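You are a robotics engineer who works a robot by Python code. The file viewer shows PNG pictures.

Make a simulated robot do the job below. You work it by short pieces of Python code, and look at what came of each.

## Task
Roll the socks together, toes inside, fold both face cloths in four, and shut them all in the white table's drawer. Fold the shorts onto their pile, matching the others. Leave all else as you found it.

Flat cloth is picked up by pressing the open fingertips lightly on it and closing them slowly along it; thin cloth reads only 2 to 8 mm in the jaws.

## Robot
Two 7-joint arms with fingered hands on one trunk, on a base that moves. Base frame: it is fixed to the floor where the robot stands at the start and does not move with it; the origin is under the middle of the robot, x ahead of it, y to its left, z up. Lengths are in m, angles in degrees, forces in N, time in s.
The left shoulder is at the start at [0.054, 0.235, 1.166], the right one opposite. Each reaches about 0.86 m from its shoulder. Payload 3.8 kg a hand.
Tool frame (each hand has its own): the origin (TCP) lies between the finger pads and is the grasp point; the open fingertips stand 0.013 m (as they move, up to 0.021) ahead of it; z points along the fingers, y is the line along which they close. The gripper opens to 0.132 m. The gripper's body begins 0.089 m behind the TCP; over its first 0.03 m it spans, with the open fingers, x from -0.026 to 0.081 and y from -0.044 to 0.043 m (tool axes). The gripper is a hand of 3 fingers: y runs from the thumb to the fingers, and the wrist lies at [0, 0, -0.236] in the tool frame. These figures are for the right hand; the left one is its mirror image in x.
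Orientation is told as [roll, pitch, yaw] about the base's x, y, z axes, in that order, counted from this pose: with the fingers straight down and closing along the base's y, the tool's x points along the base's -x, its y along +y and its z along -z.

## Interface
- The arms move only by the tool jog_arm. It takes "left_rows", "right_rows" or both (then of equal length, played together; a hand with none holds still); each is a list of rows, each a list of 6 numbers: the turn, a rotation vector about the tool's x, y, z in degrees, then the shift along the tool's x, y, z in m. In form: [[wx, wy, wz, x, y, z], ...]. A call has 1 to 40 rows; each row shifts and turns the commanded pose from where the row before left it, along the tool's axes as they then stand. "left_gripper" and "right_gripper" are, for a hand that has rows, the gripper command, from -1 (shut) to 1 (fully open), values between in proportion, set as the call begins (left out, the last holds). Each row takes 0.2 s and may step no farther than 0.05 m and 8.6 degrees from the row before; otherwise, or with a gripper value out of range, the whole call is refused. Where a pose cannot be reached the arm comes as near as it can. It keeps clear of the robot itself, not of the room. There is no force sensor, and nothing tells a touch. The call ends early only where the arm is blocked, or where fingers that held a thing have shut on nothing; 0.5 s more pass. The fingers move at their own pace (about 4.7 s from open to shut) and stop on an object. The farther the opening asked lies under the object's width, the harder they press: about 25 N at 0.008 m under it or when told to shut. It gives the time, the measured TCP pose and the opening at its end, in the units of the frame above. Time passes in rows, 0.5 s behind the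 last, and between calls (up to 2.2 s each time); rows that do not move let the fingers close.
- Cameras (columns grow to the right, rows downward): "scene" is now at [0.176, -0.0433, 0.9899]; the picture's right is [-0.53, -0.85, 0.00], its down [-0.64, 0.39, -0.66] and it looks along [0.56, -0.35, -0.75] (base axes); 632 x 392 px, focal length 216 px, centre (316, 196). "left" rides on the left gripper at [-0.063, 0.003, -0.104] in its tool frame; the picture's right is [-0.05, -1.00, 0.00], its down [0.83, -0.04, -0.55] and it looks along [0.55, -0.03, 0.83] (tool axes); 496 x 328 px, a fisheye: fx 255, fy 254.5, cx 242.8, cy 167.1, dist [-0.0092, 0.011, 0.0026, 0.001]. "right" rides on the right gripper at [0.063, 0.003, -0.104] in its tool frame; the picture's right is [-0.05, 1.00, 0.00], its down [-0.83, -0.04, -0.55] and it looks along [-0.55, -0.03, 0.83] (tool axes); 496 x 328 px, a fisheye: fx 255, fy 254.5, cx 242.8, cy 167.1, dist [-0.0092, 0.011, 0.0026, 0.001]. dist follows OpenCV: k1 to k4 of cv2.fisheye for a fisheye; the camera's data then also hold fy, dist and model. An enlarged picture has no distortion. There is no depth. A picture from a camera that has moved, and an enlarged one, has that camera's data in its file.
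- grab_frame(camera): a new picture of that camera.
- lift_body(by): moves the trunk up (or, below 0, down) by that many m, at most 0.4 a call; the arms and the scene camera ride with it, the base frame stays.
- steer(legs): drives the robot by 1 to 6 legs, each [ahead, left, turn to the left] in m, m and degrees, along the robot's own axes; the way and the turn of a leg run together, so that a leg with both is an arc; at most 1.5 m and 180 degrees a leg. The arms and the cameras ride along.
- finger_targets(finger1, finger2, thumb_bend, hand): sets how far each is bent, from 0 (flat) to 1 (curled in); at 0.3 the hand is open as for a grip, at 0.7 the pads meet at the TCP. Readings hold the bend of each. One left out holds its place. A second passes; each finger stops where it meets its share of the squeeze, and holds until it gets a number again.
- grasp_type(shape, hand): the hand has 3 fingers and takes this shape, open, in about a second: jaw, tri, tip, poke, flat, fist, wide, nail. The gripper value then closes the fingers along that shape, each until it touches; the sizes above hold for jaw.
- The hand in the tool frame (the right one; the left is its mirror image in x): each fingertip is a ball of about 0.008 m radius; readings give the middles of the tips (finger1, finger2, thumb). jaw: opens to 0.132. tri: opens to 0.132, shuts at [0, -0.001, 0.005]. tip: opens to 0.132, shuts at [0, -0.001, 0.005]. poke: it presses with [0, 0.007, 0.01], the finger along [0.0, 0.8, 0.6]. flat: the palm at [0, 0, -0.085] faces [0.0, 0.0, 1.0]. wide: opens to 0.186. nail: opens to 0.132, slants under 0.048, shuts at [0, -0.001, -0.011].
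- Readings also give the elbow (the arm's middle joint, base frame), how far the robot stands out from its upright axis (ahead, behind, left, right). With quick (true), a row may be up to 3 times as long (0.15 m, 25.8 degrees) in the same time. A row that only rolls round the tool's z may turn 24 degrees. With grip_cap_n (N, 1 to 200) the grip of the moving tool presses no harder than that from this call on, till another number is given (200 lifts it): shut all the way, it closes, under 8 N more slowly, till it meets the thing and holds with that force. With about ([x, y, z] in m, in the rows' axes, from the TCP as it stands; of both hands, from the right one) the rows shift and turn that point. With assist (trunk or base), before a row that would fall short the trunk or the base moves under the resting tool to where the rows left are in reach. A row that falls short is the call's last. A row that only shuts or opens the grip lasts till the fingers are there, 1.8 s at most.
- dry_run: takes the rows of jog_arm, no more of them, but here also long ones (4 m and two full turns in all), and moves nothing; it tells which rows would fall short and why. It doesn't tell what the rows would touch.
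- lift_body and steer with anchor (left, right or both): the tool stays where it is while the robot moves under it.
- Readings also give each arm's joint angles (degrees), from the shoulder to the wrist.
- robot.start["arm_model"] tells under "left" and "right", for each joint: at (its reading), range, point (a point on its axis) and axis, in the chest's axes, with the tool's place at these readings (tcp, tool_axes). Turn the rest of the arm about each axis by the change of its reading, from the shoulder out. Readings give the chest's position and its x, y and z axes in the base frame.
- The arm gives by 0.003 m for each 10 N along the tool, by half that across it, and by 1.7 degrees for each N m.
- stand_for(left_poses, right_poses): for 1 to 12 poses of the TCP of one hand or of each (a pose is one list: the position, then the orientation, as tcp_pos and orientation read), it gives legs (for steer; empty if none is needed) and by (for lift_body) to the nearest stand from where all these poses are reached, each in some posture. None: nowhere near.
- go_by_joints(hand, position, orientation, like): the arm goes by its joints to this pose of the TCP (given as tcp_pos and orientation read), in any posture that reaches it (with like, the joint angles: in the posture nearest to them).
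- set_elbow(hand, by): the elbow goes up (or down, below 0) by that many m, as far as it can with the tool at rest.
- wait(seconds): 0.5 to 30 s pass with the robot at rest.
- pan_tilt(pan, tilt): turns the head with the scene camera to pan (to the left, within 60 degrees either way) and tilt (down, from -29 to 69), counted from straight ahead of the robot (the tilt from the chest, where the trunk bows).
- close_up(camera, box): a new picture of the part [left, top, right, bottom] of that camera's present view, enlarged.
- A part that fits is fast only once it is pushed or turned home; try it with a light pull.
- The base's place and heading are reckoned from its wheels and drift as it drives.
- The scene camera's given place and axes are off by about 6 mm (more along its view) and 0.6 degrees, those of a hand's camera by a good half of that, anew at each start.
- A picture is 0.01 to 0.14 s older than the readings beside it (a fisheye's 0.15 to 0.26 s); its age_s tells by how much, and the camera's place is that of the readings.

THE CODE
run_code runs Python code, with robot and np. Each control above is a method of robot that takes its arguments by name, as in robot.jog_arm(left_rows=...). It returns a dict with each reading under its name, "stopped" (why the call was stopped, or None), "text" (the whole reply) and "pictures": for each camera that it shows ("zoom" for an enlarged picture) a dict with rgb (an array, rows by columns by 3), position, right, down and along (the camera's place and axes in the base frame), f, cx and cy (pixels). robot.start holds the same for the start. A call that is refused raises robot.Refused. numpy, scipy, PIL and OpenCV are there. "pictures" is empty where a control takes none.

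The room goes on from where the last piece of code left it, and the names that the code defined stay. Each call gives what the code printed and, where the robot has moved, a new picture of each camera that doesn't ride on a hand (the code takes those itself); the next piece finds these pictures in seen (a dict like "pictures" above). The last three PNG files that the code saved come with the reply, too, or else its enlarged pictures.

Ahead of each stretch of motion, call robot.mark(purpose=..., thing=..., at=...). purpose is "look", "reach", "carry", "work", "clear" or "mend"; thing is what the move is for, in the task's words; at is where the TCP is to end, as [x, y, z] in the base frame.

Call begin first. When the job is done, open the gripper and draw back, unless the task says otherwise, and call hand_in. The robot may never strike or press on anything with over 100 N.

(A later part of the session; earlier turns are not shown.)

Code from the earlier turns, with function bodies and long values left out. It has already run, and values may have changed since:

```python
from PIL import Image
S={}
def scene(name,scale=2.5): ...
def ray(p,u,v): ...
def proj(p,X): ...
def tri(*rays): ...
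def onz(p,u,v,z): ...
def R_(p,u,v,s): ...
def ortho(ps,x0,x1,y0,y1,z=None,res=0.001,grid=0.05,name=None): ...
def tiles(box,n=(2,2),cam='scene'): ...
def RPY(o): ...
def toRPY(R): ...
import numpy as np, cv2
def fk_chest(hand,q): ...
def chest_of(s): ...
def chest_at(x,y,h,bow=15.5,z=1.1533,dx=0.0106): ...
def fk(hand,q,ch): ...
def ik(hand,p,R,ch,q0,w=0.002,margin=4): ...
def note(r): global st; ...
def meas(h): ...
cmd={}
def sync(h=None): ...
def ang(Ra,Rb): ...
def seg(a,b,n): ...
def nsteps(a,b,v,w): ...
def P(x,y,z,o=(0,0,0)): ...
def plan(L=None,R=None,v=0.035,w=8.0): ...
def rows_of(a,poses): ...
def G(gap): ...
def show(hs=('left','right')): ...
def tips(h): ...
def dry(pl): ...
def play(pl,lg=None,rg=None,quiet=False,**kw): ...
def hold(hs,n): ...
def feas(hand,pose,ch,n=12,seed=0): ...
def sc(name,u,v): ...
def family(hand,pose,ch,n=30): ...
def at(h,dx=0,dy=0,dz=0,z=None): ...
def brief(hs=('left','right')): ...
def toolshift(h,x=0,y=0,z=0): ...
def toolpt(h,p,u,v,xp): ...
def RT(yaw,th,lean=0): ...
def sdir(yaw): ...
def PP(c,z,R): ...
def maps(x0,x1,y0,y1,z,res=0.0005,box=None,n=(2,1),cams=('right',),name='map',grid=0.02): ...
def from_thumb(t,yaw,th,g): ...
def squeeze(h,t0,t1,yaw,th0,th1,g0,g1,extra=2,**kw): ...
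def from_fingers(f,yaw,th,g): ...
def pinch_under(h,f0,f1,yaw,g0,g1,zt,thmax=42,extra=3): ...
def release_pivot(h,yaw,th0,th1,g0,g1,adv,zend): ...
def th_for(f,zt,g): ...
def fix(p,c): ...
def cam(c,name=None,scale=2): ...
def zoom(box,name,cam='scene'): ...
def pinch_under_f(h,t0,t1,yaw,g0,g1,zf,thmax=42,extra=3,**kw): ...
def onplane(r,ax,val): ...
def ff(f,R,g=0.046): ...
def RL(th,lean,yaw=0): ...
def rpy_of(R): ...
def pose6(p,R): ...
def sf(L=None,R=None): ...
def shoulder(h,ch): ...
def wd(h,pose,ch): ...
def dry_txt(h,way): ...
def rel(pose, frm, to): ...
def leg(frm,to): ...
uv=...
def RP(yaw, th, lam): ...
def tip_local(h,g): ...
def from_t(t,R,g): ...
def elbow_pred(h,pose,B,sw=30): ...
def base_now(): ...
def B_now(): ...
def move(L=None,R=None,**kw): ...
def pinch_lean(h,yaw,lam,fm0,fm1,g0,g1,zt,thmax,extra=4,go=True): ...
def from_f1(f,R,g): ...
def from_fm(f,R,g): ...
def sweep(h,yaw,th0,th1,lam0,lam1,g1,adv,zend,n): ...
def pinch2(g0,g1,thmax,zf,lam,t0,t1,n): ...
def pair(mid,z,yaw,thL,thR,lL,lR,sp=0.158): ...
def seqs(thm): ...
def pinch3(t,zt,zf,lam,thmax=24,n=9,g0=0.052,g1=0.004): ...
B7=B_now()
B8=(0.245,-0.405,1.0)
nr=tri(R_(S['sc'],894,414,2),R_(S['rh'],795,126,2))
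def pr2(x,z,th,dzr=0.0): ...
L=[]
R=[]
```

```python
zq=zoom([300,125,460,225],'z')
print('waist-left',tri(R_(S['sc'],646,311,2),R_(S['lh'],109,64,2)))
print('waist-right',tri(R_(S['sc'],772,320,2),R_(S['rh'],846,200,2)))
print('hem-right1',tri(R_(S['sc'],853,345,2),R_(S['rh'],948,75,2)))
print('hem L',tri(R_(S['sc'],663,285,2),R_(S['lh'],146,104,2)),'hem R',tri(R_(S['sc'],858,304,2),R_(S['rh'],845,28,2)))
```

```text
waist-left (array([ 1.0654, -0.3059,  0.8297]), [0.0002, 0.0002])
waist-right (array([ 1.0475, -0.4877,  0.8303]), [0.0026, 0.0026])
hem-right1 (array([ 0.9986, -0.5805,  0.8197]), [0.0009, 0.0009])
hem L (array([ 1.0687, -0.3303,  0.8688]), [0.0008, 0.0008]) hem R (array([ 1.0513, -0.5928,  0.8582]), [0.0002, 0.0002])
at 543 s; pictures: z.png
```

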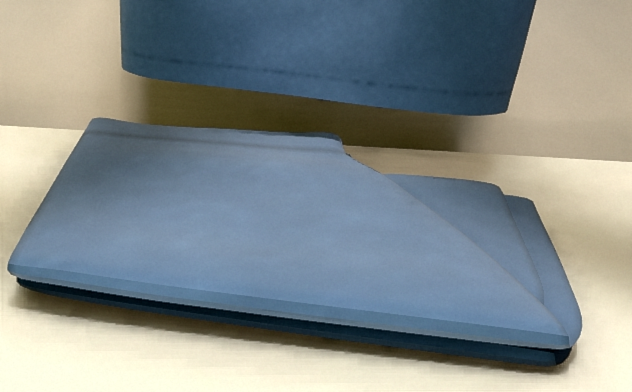

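```python
L=[];R=[]
for a in [(1.036,1.065,56,0.008),(1.03,1.046,55,0.007),(0.995,1.03,53,0.004),(0.95,0.998,51,0.002),(0.905,0.955,48,0.0)]:
    l,r=pr2(*a); L.append(l); R.append(r)
move(L=L,R=R,v=0.016,quiet=True)
zoom([290,90,470,230],'z1'); cam('right','rh0')
L=[];R=[]
for a in [(0.866,0.905,45,0.0),(0.845,0.872,43,0.001),(0.838,0.858,42,0.002)]:
    l,r=pr2(*a); L.append(l); R.append(r)
import sys
cam('left','lh0')
```

```text
DRY(15): every row is in reach
at 547 s; pictures: scene, z1.png, rh0.png, lh0.png
```

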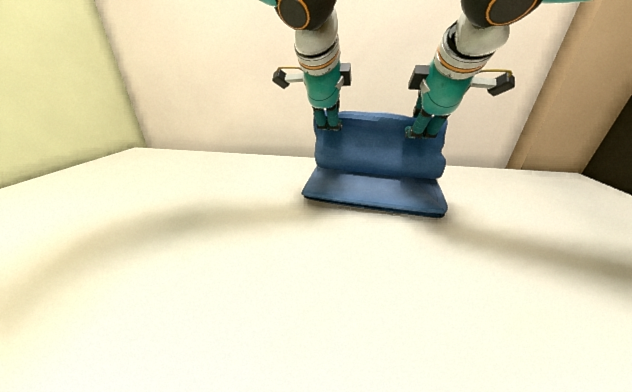

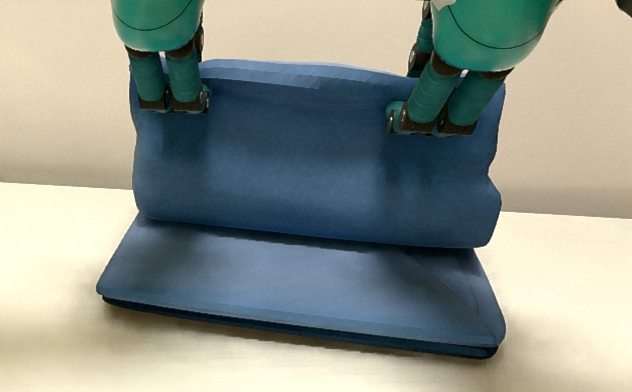

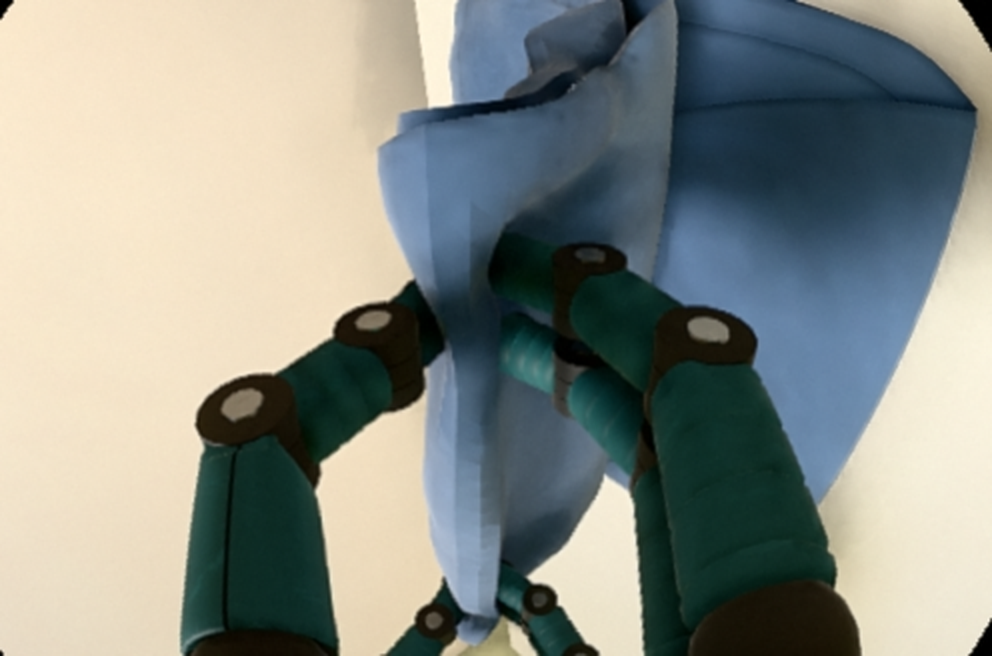

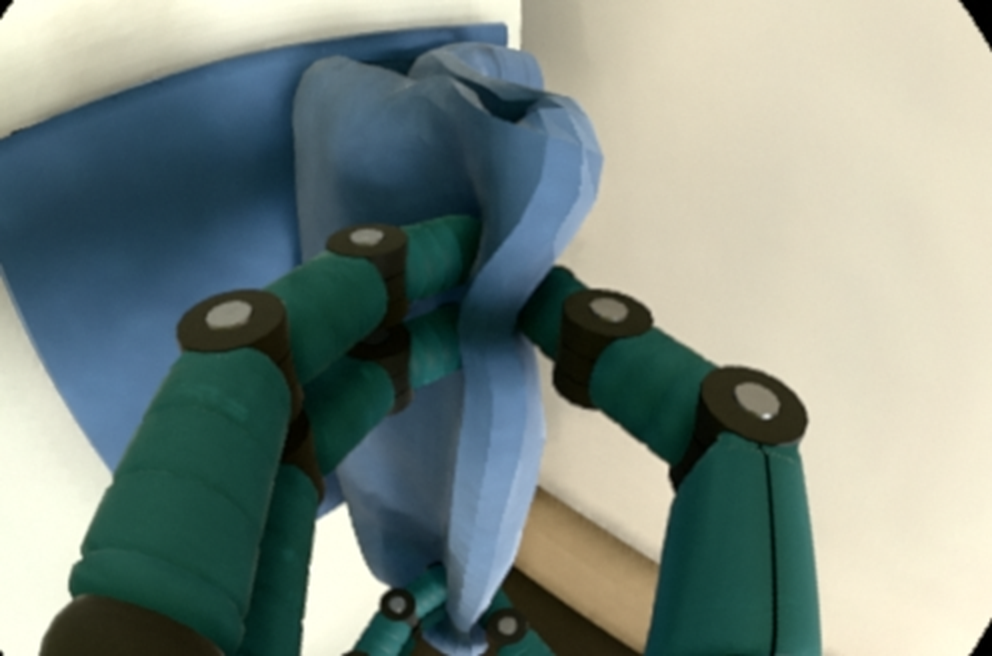

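```python
L=[];R=[]
for a,dy in [((0.866,0.905,45,0.0),0.005),((0.845,0.873,43,0.001),0.007),((0.837,0.859,42,0.002),0.007)]:
    l,r=pr2(*a); L.append((l[0]+[0,dy,0],l[1])); R.append((r[0]+[0,dy,0],r[1]))
move(L=L,R=R,v=0.016)
zoom([290,110,470,235],'z1'); cam('right','rh'); cam('left','lh')
```

```text
DRY(9): every row is in reach
left tcp [ 0.8369 -0.3407  0.8592] rpy [-42.2, 2.3, 84.0] err [-0.0001 -0.0007  0.0002] 0.2 gap 0.0051 bend [0.72, 0.72, 0.64] q [110.4, 41.2, -112.5, 102.0, -140.2, 50.9, 108.6] elb [0.603, -0.0892, 1.212]
right tcp [ 0.825  -0.4958  0.8607] rpy [-42.3, -2.8, 88.8] err [-0.0005  0.0007 -0.0003] 0.3 gap 0.0011 bend [0.71, 0.71, 0.67] q [88.7, 49.5, -85.8, 108.6, 34.3, -70.9, -82.4] elb [0.5931, -0.7769, 1.1241]
t 549.5 base [0.2434, -0.4035, 1.0] out [0.62, 0.28, 0.38, 0.45] chest [0.2524, -0.4048, 1.1544] stopped None
at 550 s; pictures: scene, z1.png, rh.png, lh.png
```

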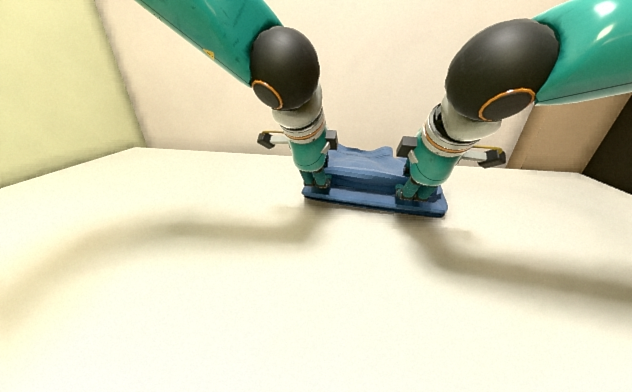

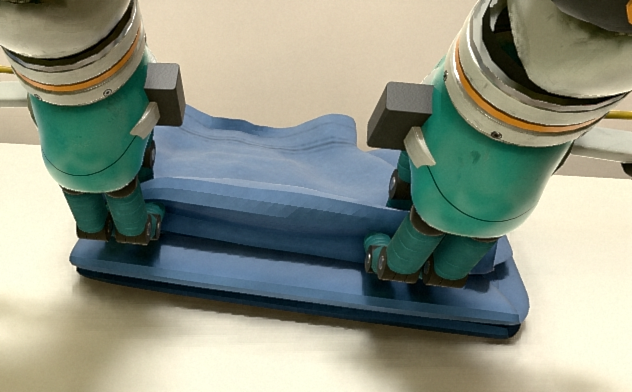

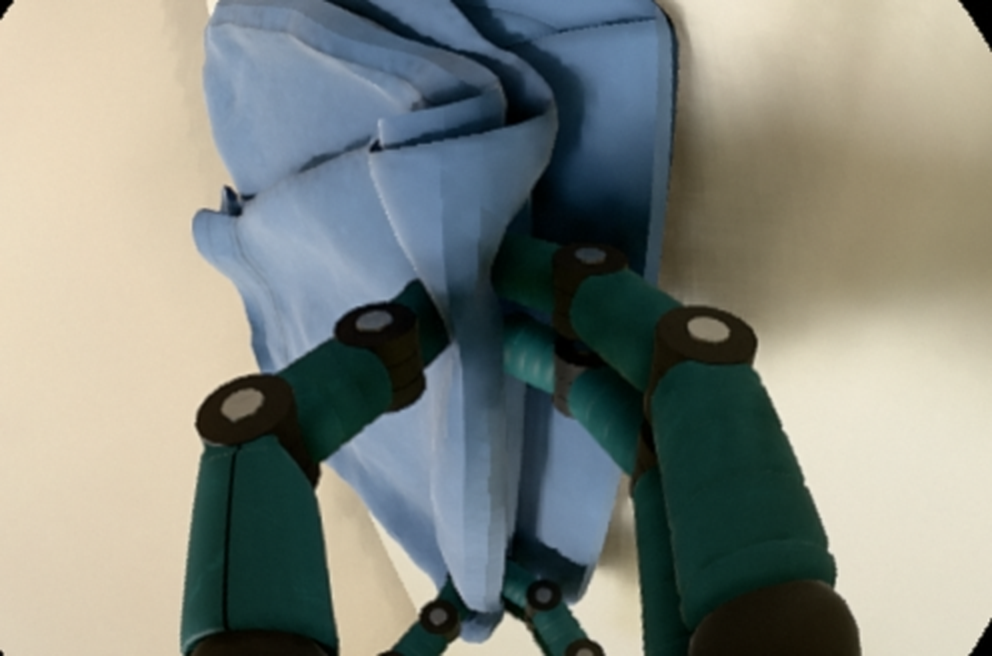

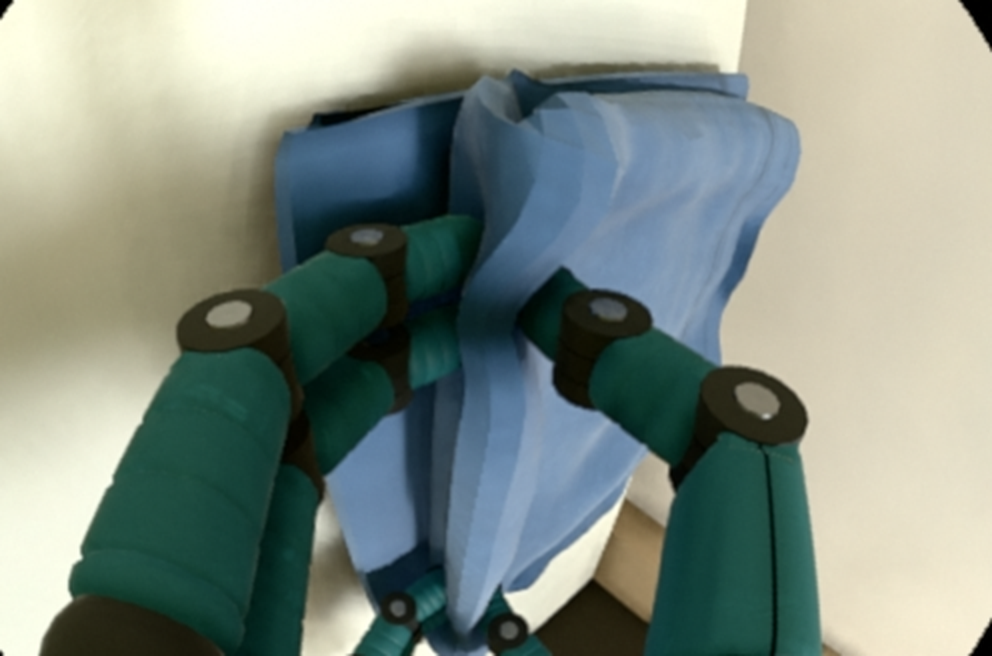

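```python
show()
cam('scene','sc'); cam('left','lh'); cam('right','rh')
zq=zoom([290,110,470,235],'z1')
a=ortho(S['lh'],0.76,1.12,-0.64,-0.26,z=0.845,res=0.0008,grid=0.05); b=ortho(S['rh'],0.76,1.12,-0.64,-0.26,z=0.845,res=0.0008,grid=0.05)
Image.fromarray(np.hstack([a,b])).save('map.png')
print('waist left',tri(R_(zq,186,105,1),R_(S['lh'],798,130,2)))
print('waist right',tri(R_(zq,352,117,1),R_(S['rh'],196,214,2)))
print('pile near-left',tri(R_(zq,70,262,1),R_(S['lh'],284,134,2)))
```

```text
left tcp [ 0.8369 -0.3407  0.8592] rpy [-42.2, 2.3, 84.0] err [-0.0001 -0.0007  0.0002] 0.2 gap 0.0051 bend [0.72, 0.72, 0.64] q [110.4, 41.2, -112.5, 102.0, -140.2, 50.9, 108.6] elb [0.603, -0.0892, 1.212]
right tcp [ 0.825  -0.4958  0.8607] rpy [-42.3, -2.8, 88.8] err [-0.0005  0.0007 -0.0003] 0.3 gap 0.0011 bend [0.71, 0.71, 0.67] q [88.7, 49.5, -85.8, 108.6, 34.3, -70.9, -82.4] elb [0.5931, -0.7769, 1.1241]
t 549.5 base [0.2434, -0.4035, 1.0] out [0.62, 0.28, 0.38, 0.45] chest [0.2524, -0.4048, 1.1544] stopped None
waist left (array([ 1.1638, -0.3454,  0.8421]), [0.0014, 0.0014])
waist right (array([ 1.0345, -0.493 ,  0.8692]), [0.0, 0.0])
pile near-left (array([ 0.811 , -0.2984,  0.8291]), [0.0003, 0.0003])
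at 550 s; pictures: rh.png, z1.png, map.png
```

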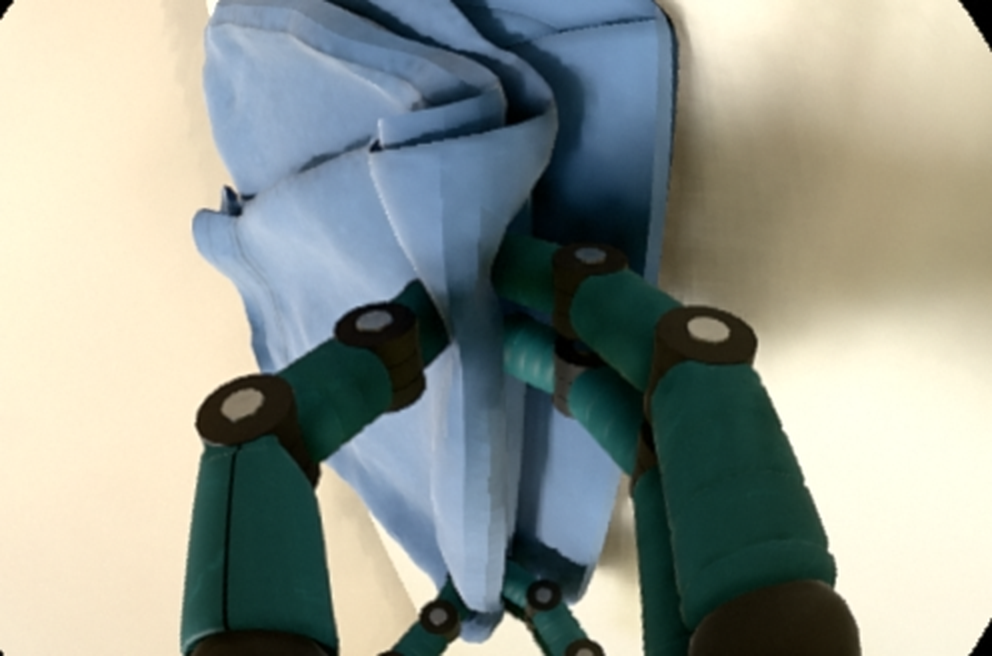

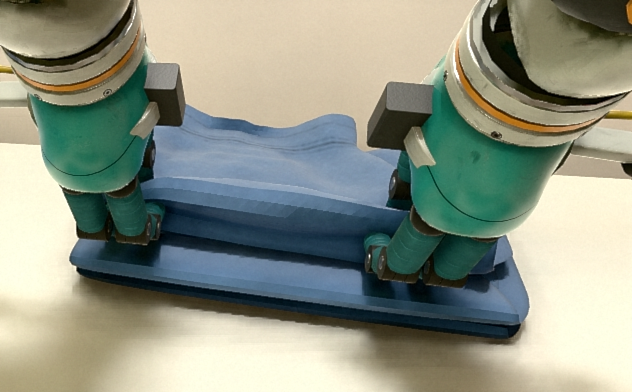

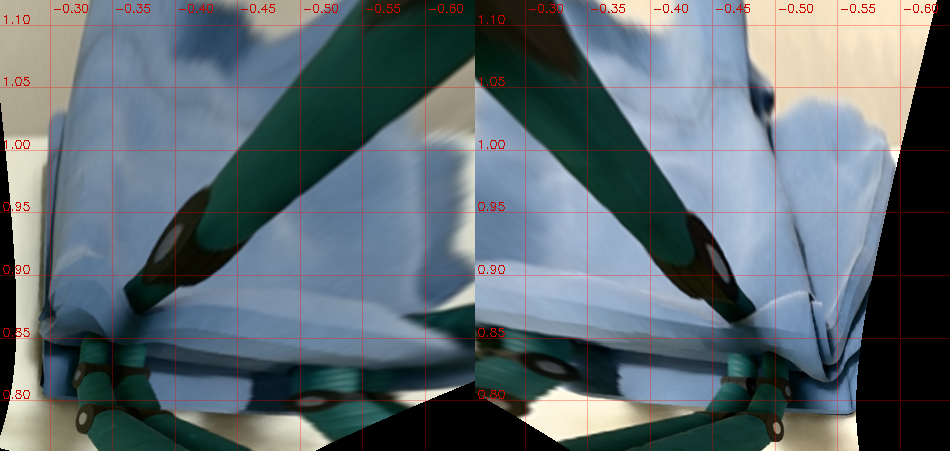

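```python
robot.mark(purpose='clear',thing='folded shorts',at=[0.79,-0.33,0.92])
pl={'left':sweep('left',86,42,6,-3,-2,0.048,0.010,0.863,11),'right':sweep('right',86,42,6,4,3,0.048,0.010,0.864,11)}
if dry(pl): play(pl,lg=G(0.048),rg=G(0.048),grip_cap_n=200,quiet=True)
brief(['left','right'])
pL,pR=cmd['left'][0],cmd['right'][0]
move(L=[(pL+[-0.004,0.003,0.03],RP(86,7,-2)),(pL+[-0.01,0.03,0.085],RP(86,10,-4))],R=[(pR+[-0.004,-0.003,0.03],RP(86,7,3)),(pR+[-0.01,-0.03,0.085],RP(86,10,5))],v=0.028,quiet=True)
cam('left','lh'); cam('right','rh'); zq=zoom([290,120,470,235],'z1')
```

```text
left [ 0.8463 -0.3409  0.8621] [ 0.8363 -0.3402  0.863 ] [np.float64(0.851), np.float64(0.852), np.float64(0.85), np.float64(0.848), np.float64(0.847), np.float64(0.847), np.float64(0.847), np.float64(0.848), np.float64(0.85), np.float64(0.852), np.float64(0.855)]
right [ 0.8349 -0.4969  0.8641] [ 0.8249 -0.4962  0.864 ] [np.float64(0.853), np.float64(0.853), np.float64(0.851), np.float64(0.85), np.float64(0.848), np.float64(0.848), np.float64(0.848), np.float64(0.849), np.float64(0.851), np.float64(0.853), np.float64(0.856)]
DRY(11): every row is in reach
left z 0.8640 err [-0.0006  0.      0.0005] gap 0.0481 tipsz [0.0051 0.0049 0.0041] tipsy [ 0.0311  0.0319 -0.0332] rpy [-6.1, 2.1, 85.9]
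right z 0.8651 err [0.0001 0.0009 0.0006] gap 0.0483 tipsz [0.0051 0.0048 0.0037] tipsy [ 0.0321  0.0319 -0.0324] rpy [-6.0, -3.1, 86.5]
DRY(5): every row is in reach
at 554 s; pictures: scene, lh.png, rh.png, z1.png
```

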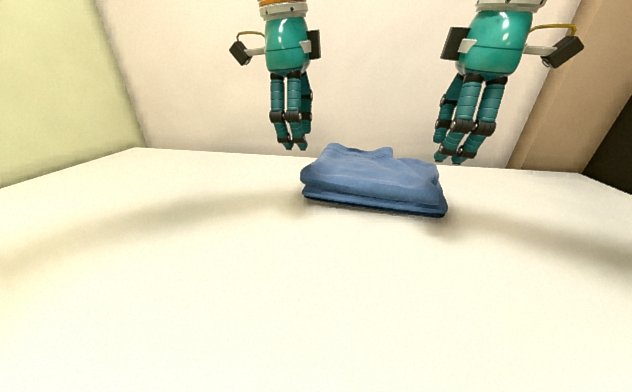

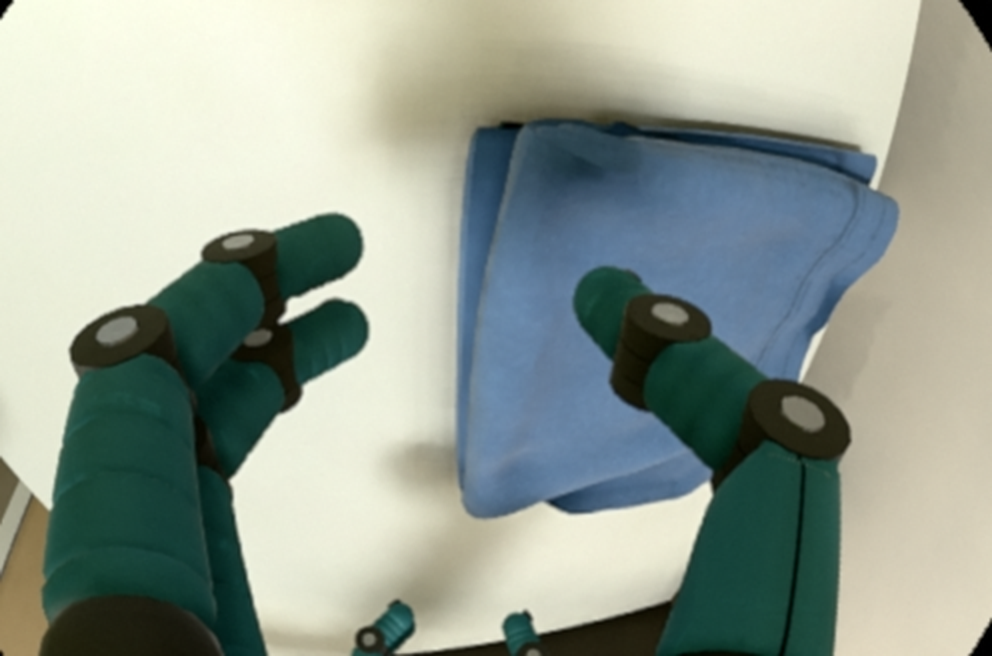

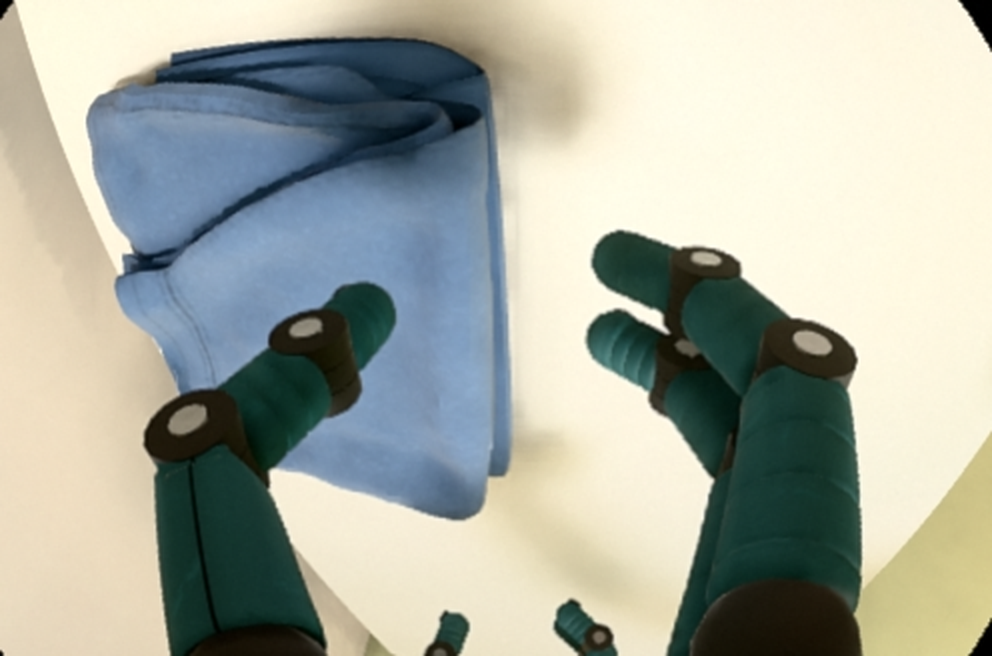

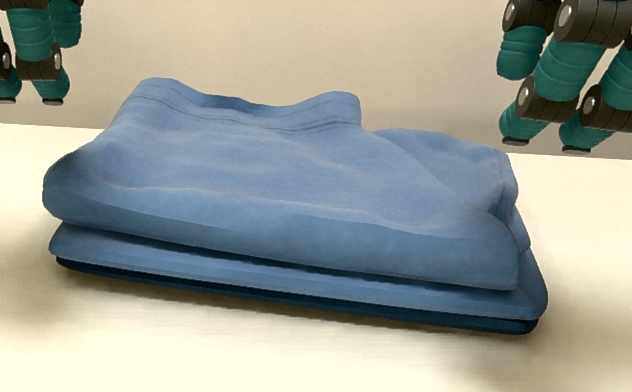

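```python
for nm,a,c_,b in [('fold left',(44,190),'lh',(524,126)),('fold right',(517,262),'rh',(484,118)),('waist left',(152,79),'lh',(897,205)),('waist right',(356,95),'rh',(118,282)),('hem right',(505,150),'rh',(92,103)),('pile near-left',(50,248),'lh',(474,131)),('pile near-right',(540,312),'rh',(489,78))]:
    print(nm,tri(R_(zq,*a,1),R_(S[c_],*b,2)))
a=ortho(S['lh'],0.76,1.12,-0.64,-0.26,z=0.85,res=0.0008,grid=0.05); b=ortho(S['rh'],0.76,1.12,-0.64,-0.26,z=0.85,res=0.0008,grid=0.05)
Image.fromarray(np.hstack([a,b])).save('map.png')
zoom([30,10,260,200],'z2',cam='right'); zoom([220,45,460,200],'z3',cam='left')
```

```text
fold left (array([ 0.8282, -0.2912,  0.8591]), [0.0016, 0.0016])
fold right (array([ 0.7989, -0.5437,  0.8487]), [0.002, 0.002])
waist left (array([ 1.0696, -0.3284,  0.862 ]), [0.0042, 0.0042])
waist right (array([ 1.0264, -0.4922,  0.8704]), [0.0001, 0.0001])
hem right (array([ 1.0158, -0.6   ,  0.8399]), [0.0052, 0.0052])
pile near-left (array([ 0.8121, -0.2987,  0.8307]), [0.0002, 0.0002])
pile near-right (array([ 0.798 , -0.5583,  0.8231]), [0.0009, 0.0009])
at 554 s; pictures: map.png, z2.png, z3.png
```

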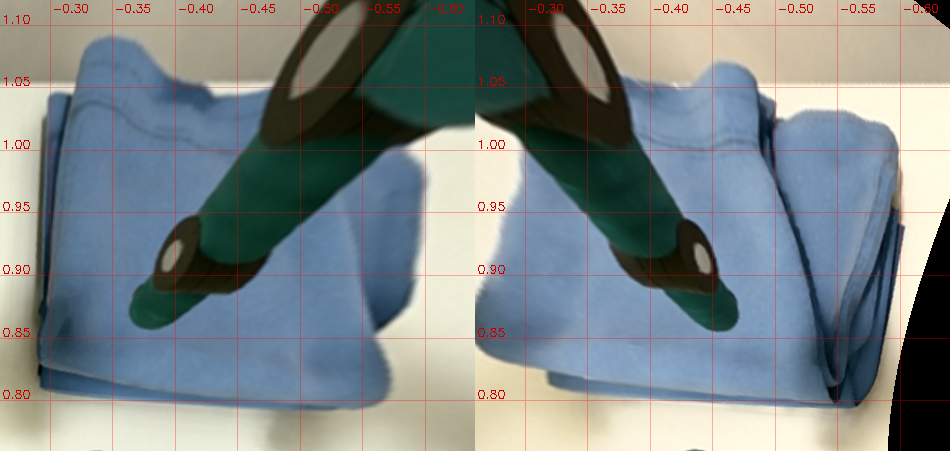

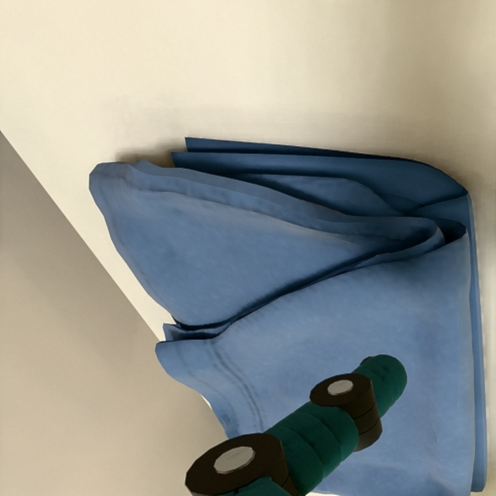

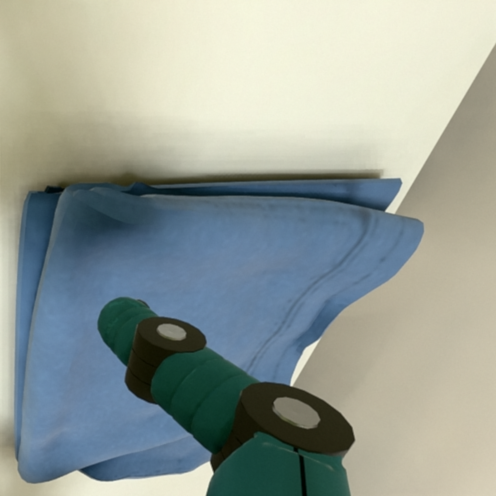

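```python
zoom([30,30,130,140],'z1',cam='right'); zoom([385,145,455,200],'z2'); zoom([300,135,400,185],'z3')
```

```text
at 554 s; pictures: z1.png, z2.png, z3.png
```

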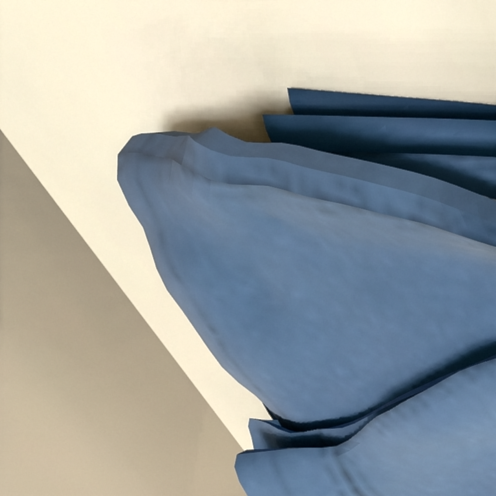

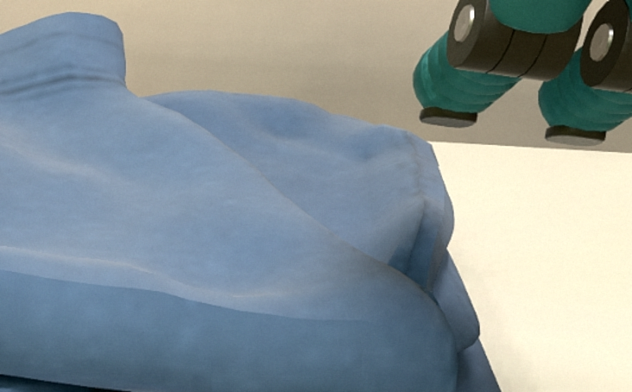

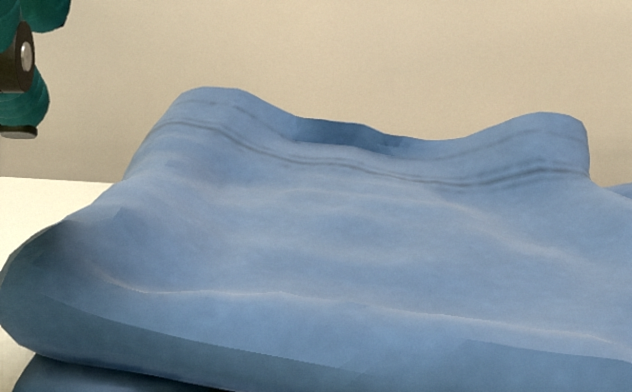

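```python
robot.mark(purpose='look',thing='folded shorts',at=[0.94,-0.70,0.875])
move(L=[P(0.73,-0.27,0.965,RP(84,12,-3)),P(0.66,-0.22,0.975,RP(80,14,-2))],R=[P(0.86,-0.64,0.935,RP(86,16,18)),P(0.945,-0.705,0.875,RP(86,24,30))],v=0.035,lg=G(0.09),rg=G(0.09))
pr_=cam('right','rh')
uv=proj(pr_,np.array([[1.09,-0.6,0.80],[0.92,-0.6,0.80],[1.09,-0.55,0.88],[0.92,-0.55,0.88]])); print(uv)
zoom([max(0,uv[:,0].min()-10),max(0,uv[:,1].min()-15),uv[:,0].max()+10,uv[:,1].max()+15],'z1',cam='right')
```

```text
DRY(9): right hand would fall short: row 9 (row 9: joint 7 at its end (1 is at the shoulder); short by 0.022 m and 3.0 degrees; another posture of the arm reaches the last pose; with assist the robot looks for a place from which the rows are in reach)
Traceback (most recent call last):
  File "code219", line 2, in <module>
    move(L=[P(0.73,-0.27,0.965,RP(84,12,-3)),P(0.66,-0.22,0.975,RP(80,14,-2))],R=[P(0.86,-0.64,0.935,RP(86,16,18)),P(0.945,-0.705,0.875,RP(86,24,30))],v=0.035,lg=G(0.09),rg=G(0.09))
    ~~~~^^^^^^^^^^^^^^^^^^^^^^^^^^^^^^^^^^^^^^^^^^^^^^^^^^^^^^^^^^^^^^^^^^^^^^^^^^^^^^^^^^^^^^^^^^^^^^^^^^^^^^^^^^^^^^^^^^^^^^^^^^^^^^^^^^^^^^^^^^^^^^^^^^^^^^^^^^^^^^^^^^^^^^^^^^^^^
  File "code173", line 7, in move
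    return _move(L=L,R=R,**kw)
RuntimeError: not in reach
at 554 s; pictures: scene
```

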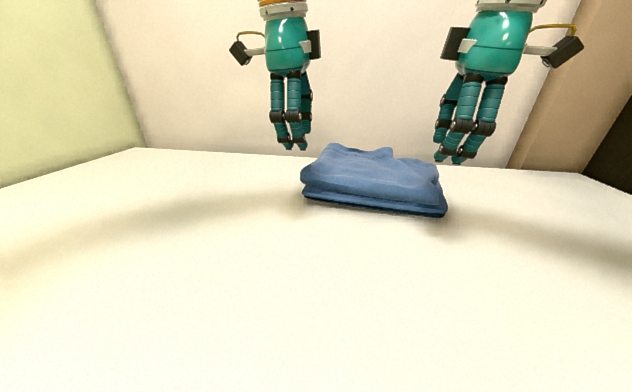

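```python
Lw=[P(0.73,-0.27,0.965,RP(84,12,-3)),P(0.66,-0.22,0.975,RP(80,14,-2))]
for yaw,th,lam in [(72,16,30),(62,12,32),(55,8,32)]:
    Rw=[P(0.86,-0.64,0.935,RP((86+yaw)/2,(10+th)/2,18)),P(0.945,-0.705,0.875,RP(yaw,th,lam))]
    if dry(plan(L=Lw,R=Rw,v=0.035,w=8)):
        move(L=Lw,R=Rw,v=0.035,lg=G(0.09),rg=G(0.09),check=False)
        pr_=cam('right','rh')
        uv=proj(pr_,np.array([[1.09,-0.6,0.80],[0.92,-0.6,0.80],[1.09,-0.55,0.88],[0.92,-0.55,0.88]])); print(uv)
        zoom([max(0,uv[:,0].min()-10),max(0,uv[:,1].min()-15),uv[:,0].max()+10,uv[:,1].max()+15],'z1',cam='right')
        break
```

```text
DRY(9): every row is in reach
left tcp [ 0.6601 -0.22    0.9749] rpy [-13.9, 2.0, 79.7] err [ 0.0001  0.     -0.0001] 0.2 gap 0.0867 bend [0.43, 0.43, 0.44] q [129.7, 75.7, -110.8, 129.8, -87.2, 58.6, 65.9] elb [0.4841, 0.048, 1.3141]
right tcp [ 0.9444 -0.7043  0.8758] rpy [-18.4, -28.9, 81.3] err [-0.0006  0.0007  0.0008] 0.3 gap 0.0869 bend [0.43, 0.43, 0.44] q [79.0, 58.3, -62.4, 52.6, 107.9, -56.4, -163.1] elb [0.5602, -0.8311, 1.112]
t 556.5 base [0.2434, -0.4035, 1.0] out [0.76, 0.28, 0.52, 0.5] chest [0.2531, -0.4051, 1.1539] stopped None
[[178.7707 142.7833]
 [326.8734 147.048 ]
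 [178.5526 219.3809]
 [319.149  244.1185]]
at 557 s; pictures: scene, rh.png, z1.png
```

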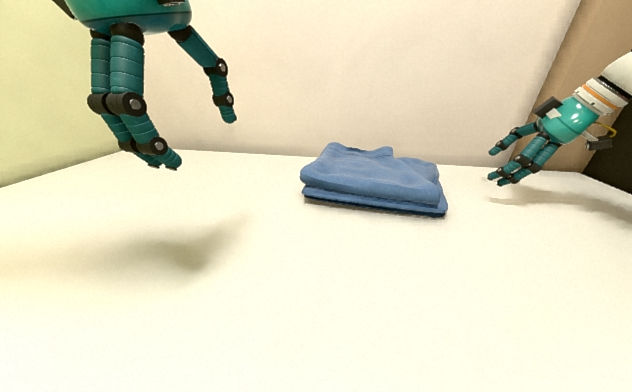

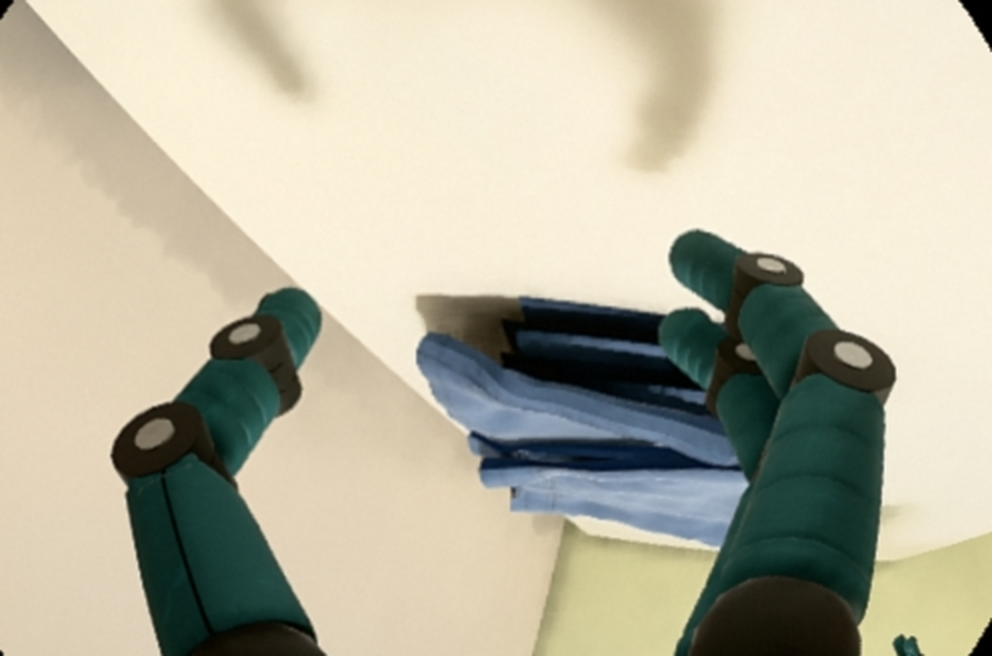

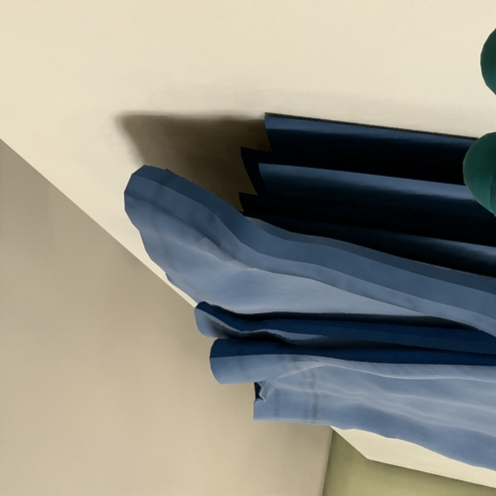

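```python
def bright(p,name,gam=0.42,scale=2,flip=True):
    im=(np.clip(p['rgb']/255.0,0,1)**gam*255).astype(np.uint8)
    if flip: im=im[::-1,::-1]
    Image.fromarray(im).resize((im.shape[1]*scale,im.shape[0]*scale),Image.LANCZOS).save(name+'.png')
zA=zoom([200,135,290,225],None,cam='right'); bright(zA,'z1')
zB=zoom([240,130,350,240],None,cam='right'); bright(zB,'z2')
zC=zoom([400,150,460,225],None); bright(zC,'z3',gam=0.6,flip=False)
```

```text
at 557 s; pictures: z1.png, z2.png, z3.png
```

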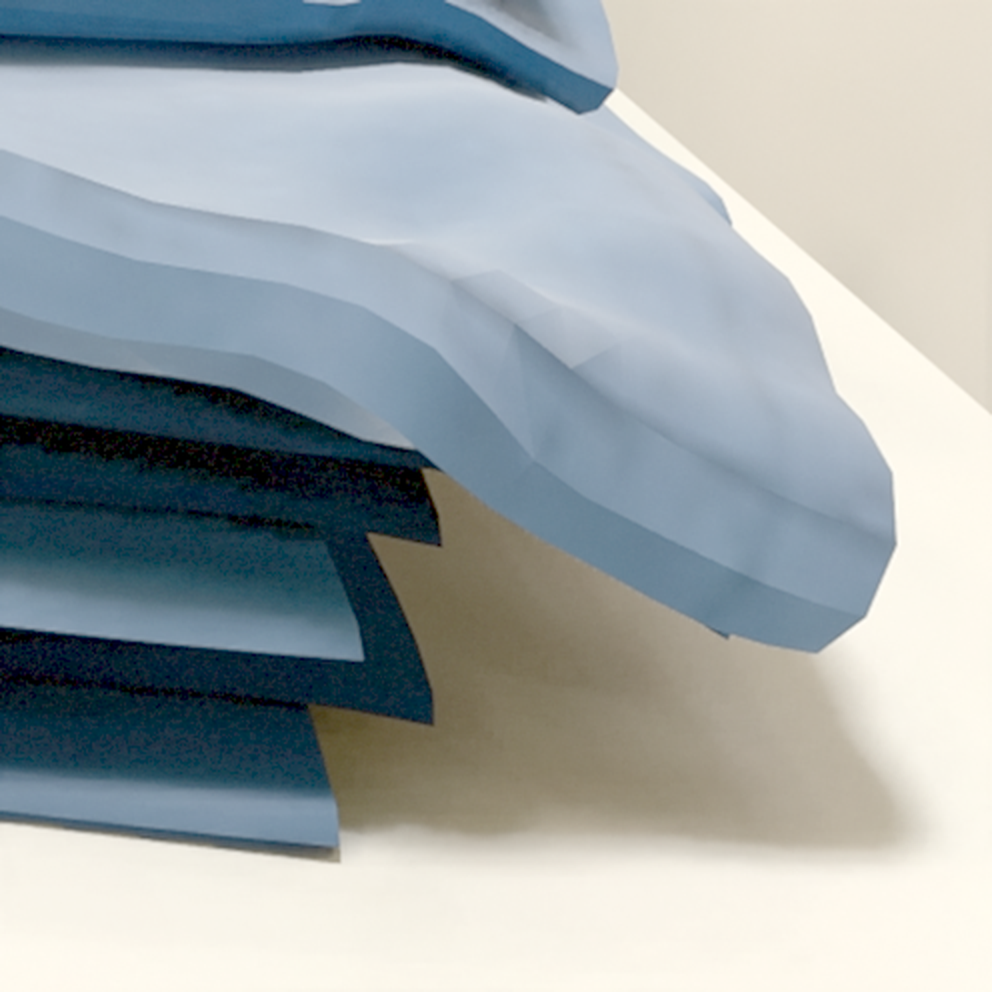

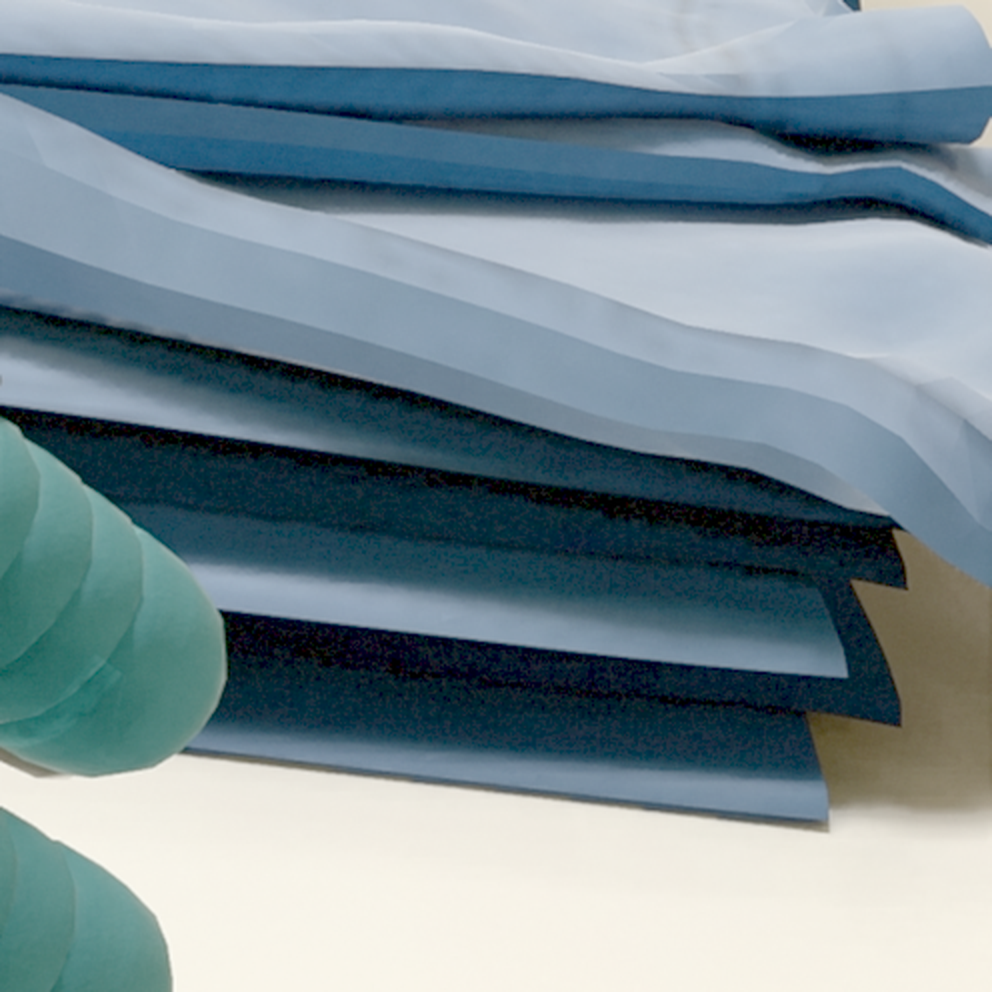

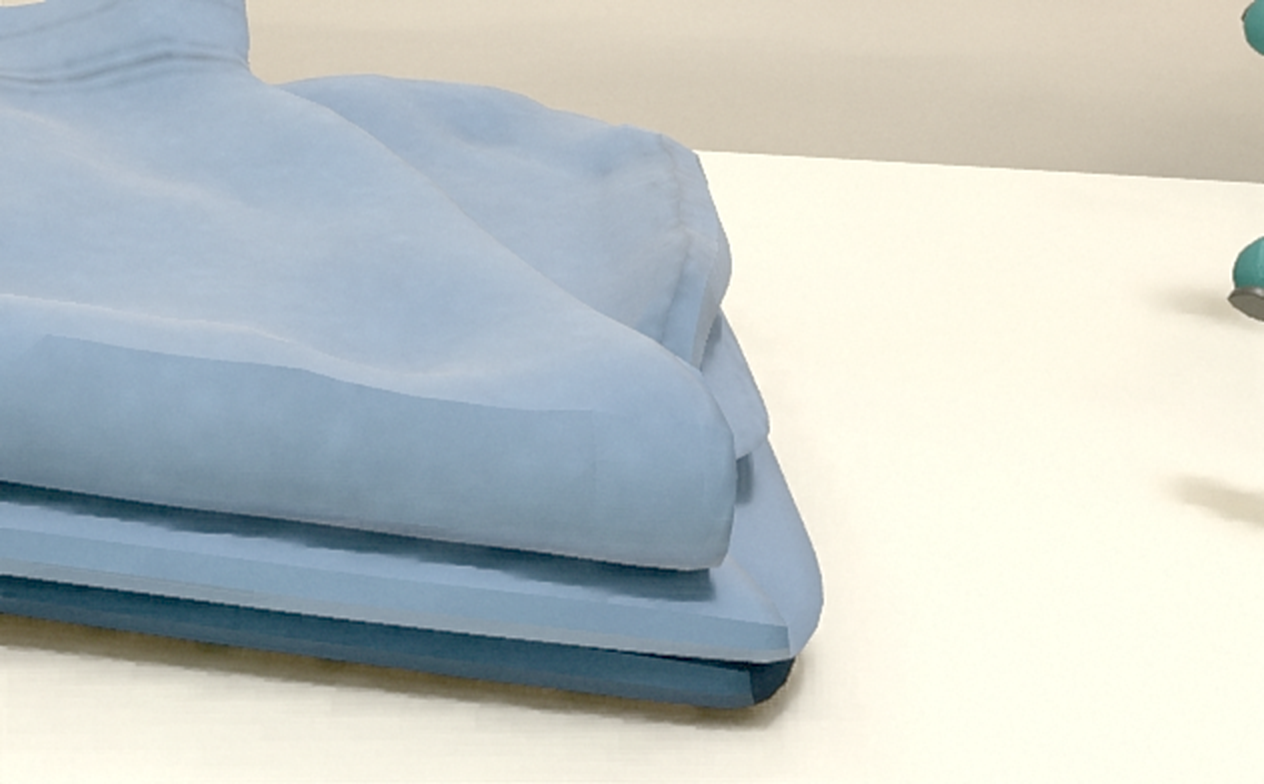

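```python
robot.mark(purpose='clear',thing='folded shorts',at=[0.68,-0.66,0.965])
move(L=[P(0.655,-0.22,0.976,RP(80,14,-2)),P(0.65,-0.22,0.977,RP(80,14,-2))],R=[P(0.85,-0.70,0.925,RP(72,14,20)),P(0.69,-0.67,0.965,RP(70,14,6))],v=0.035,lg=1.0,rg=1.0)
cam('scene','sc'); cam('left','lh'); cam('right','rh')
```

```text
DRY(9): every row is in reach
left tcp [ 0.65   -0.2204  0.9764] rpy [-13.9, 2.0, 79.7] err [ 0.     -0.0004 -0.0006] 0.2 gap 0.1318 bend [0.3, 0.3, 0.28] q [130.1, 76.6, -110.5, 131.9, -87.6, 59.1, 67.3] elb [0.4801, 0.0511, 1.3151]
right tcp [ 0.6896 -0.6692  0.9665] rpy [-14.1, -6.1, 71.6] err [-0.0004  0.0008  0.0015] 0.3 gap 0.1315 bend [0.3, 0.3, 0.28] q [90.5, 89.0, -70.0, 127.5, 85.7, -75.3, -97.6] elb [0.4568, -0.918, 1.224]
t 558.9 base [0.2434, -0.4035, 1.0] out [0.52, 0.28, 0.53, 0.59] chest [0.2532, -0.4052, 1.1541] stopped None
at 559 s; pictures: scene, sc.png, lh.png, rh.png
```

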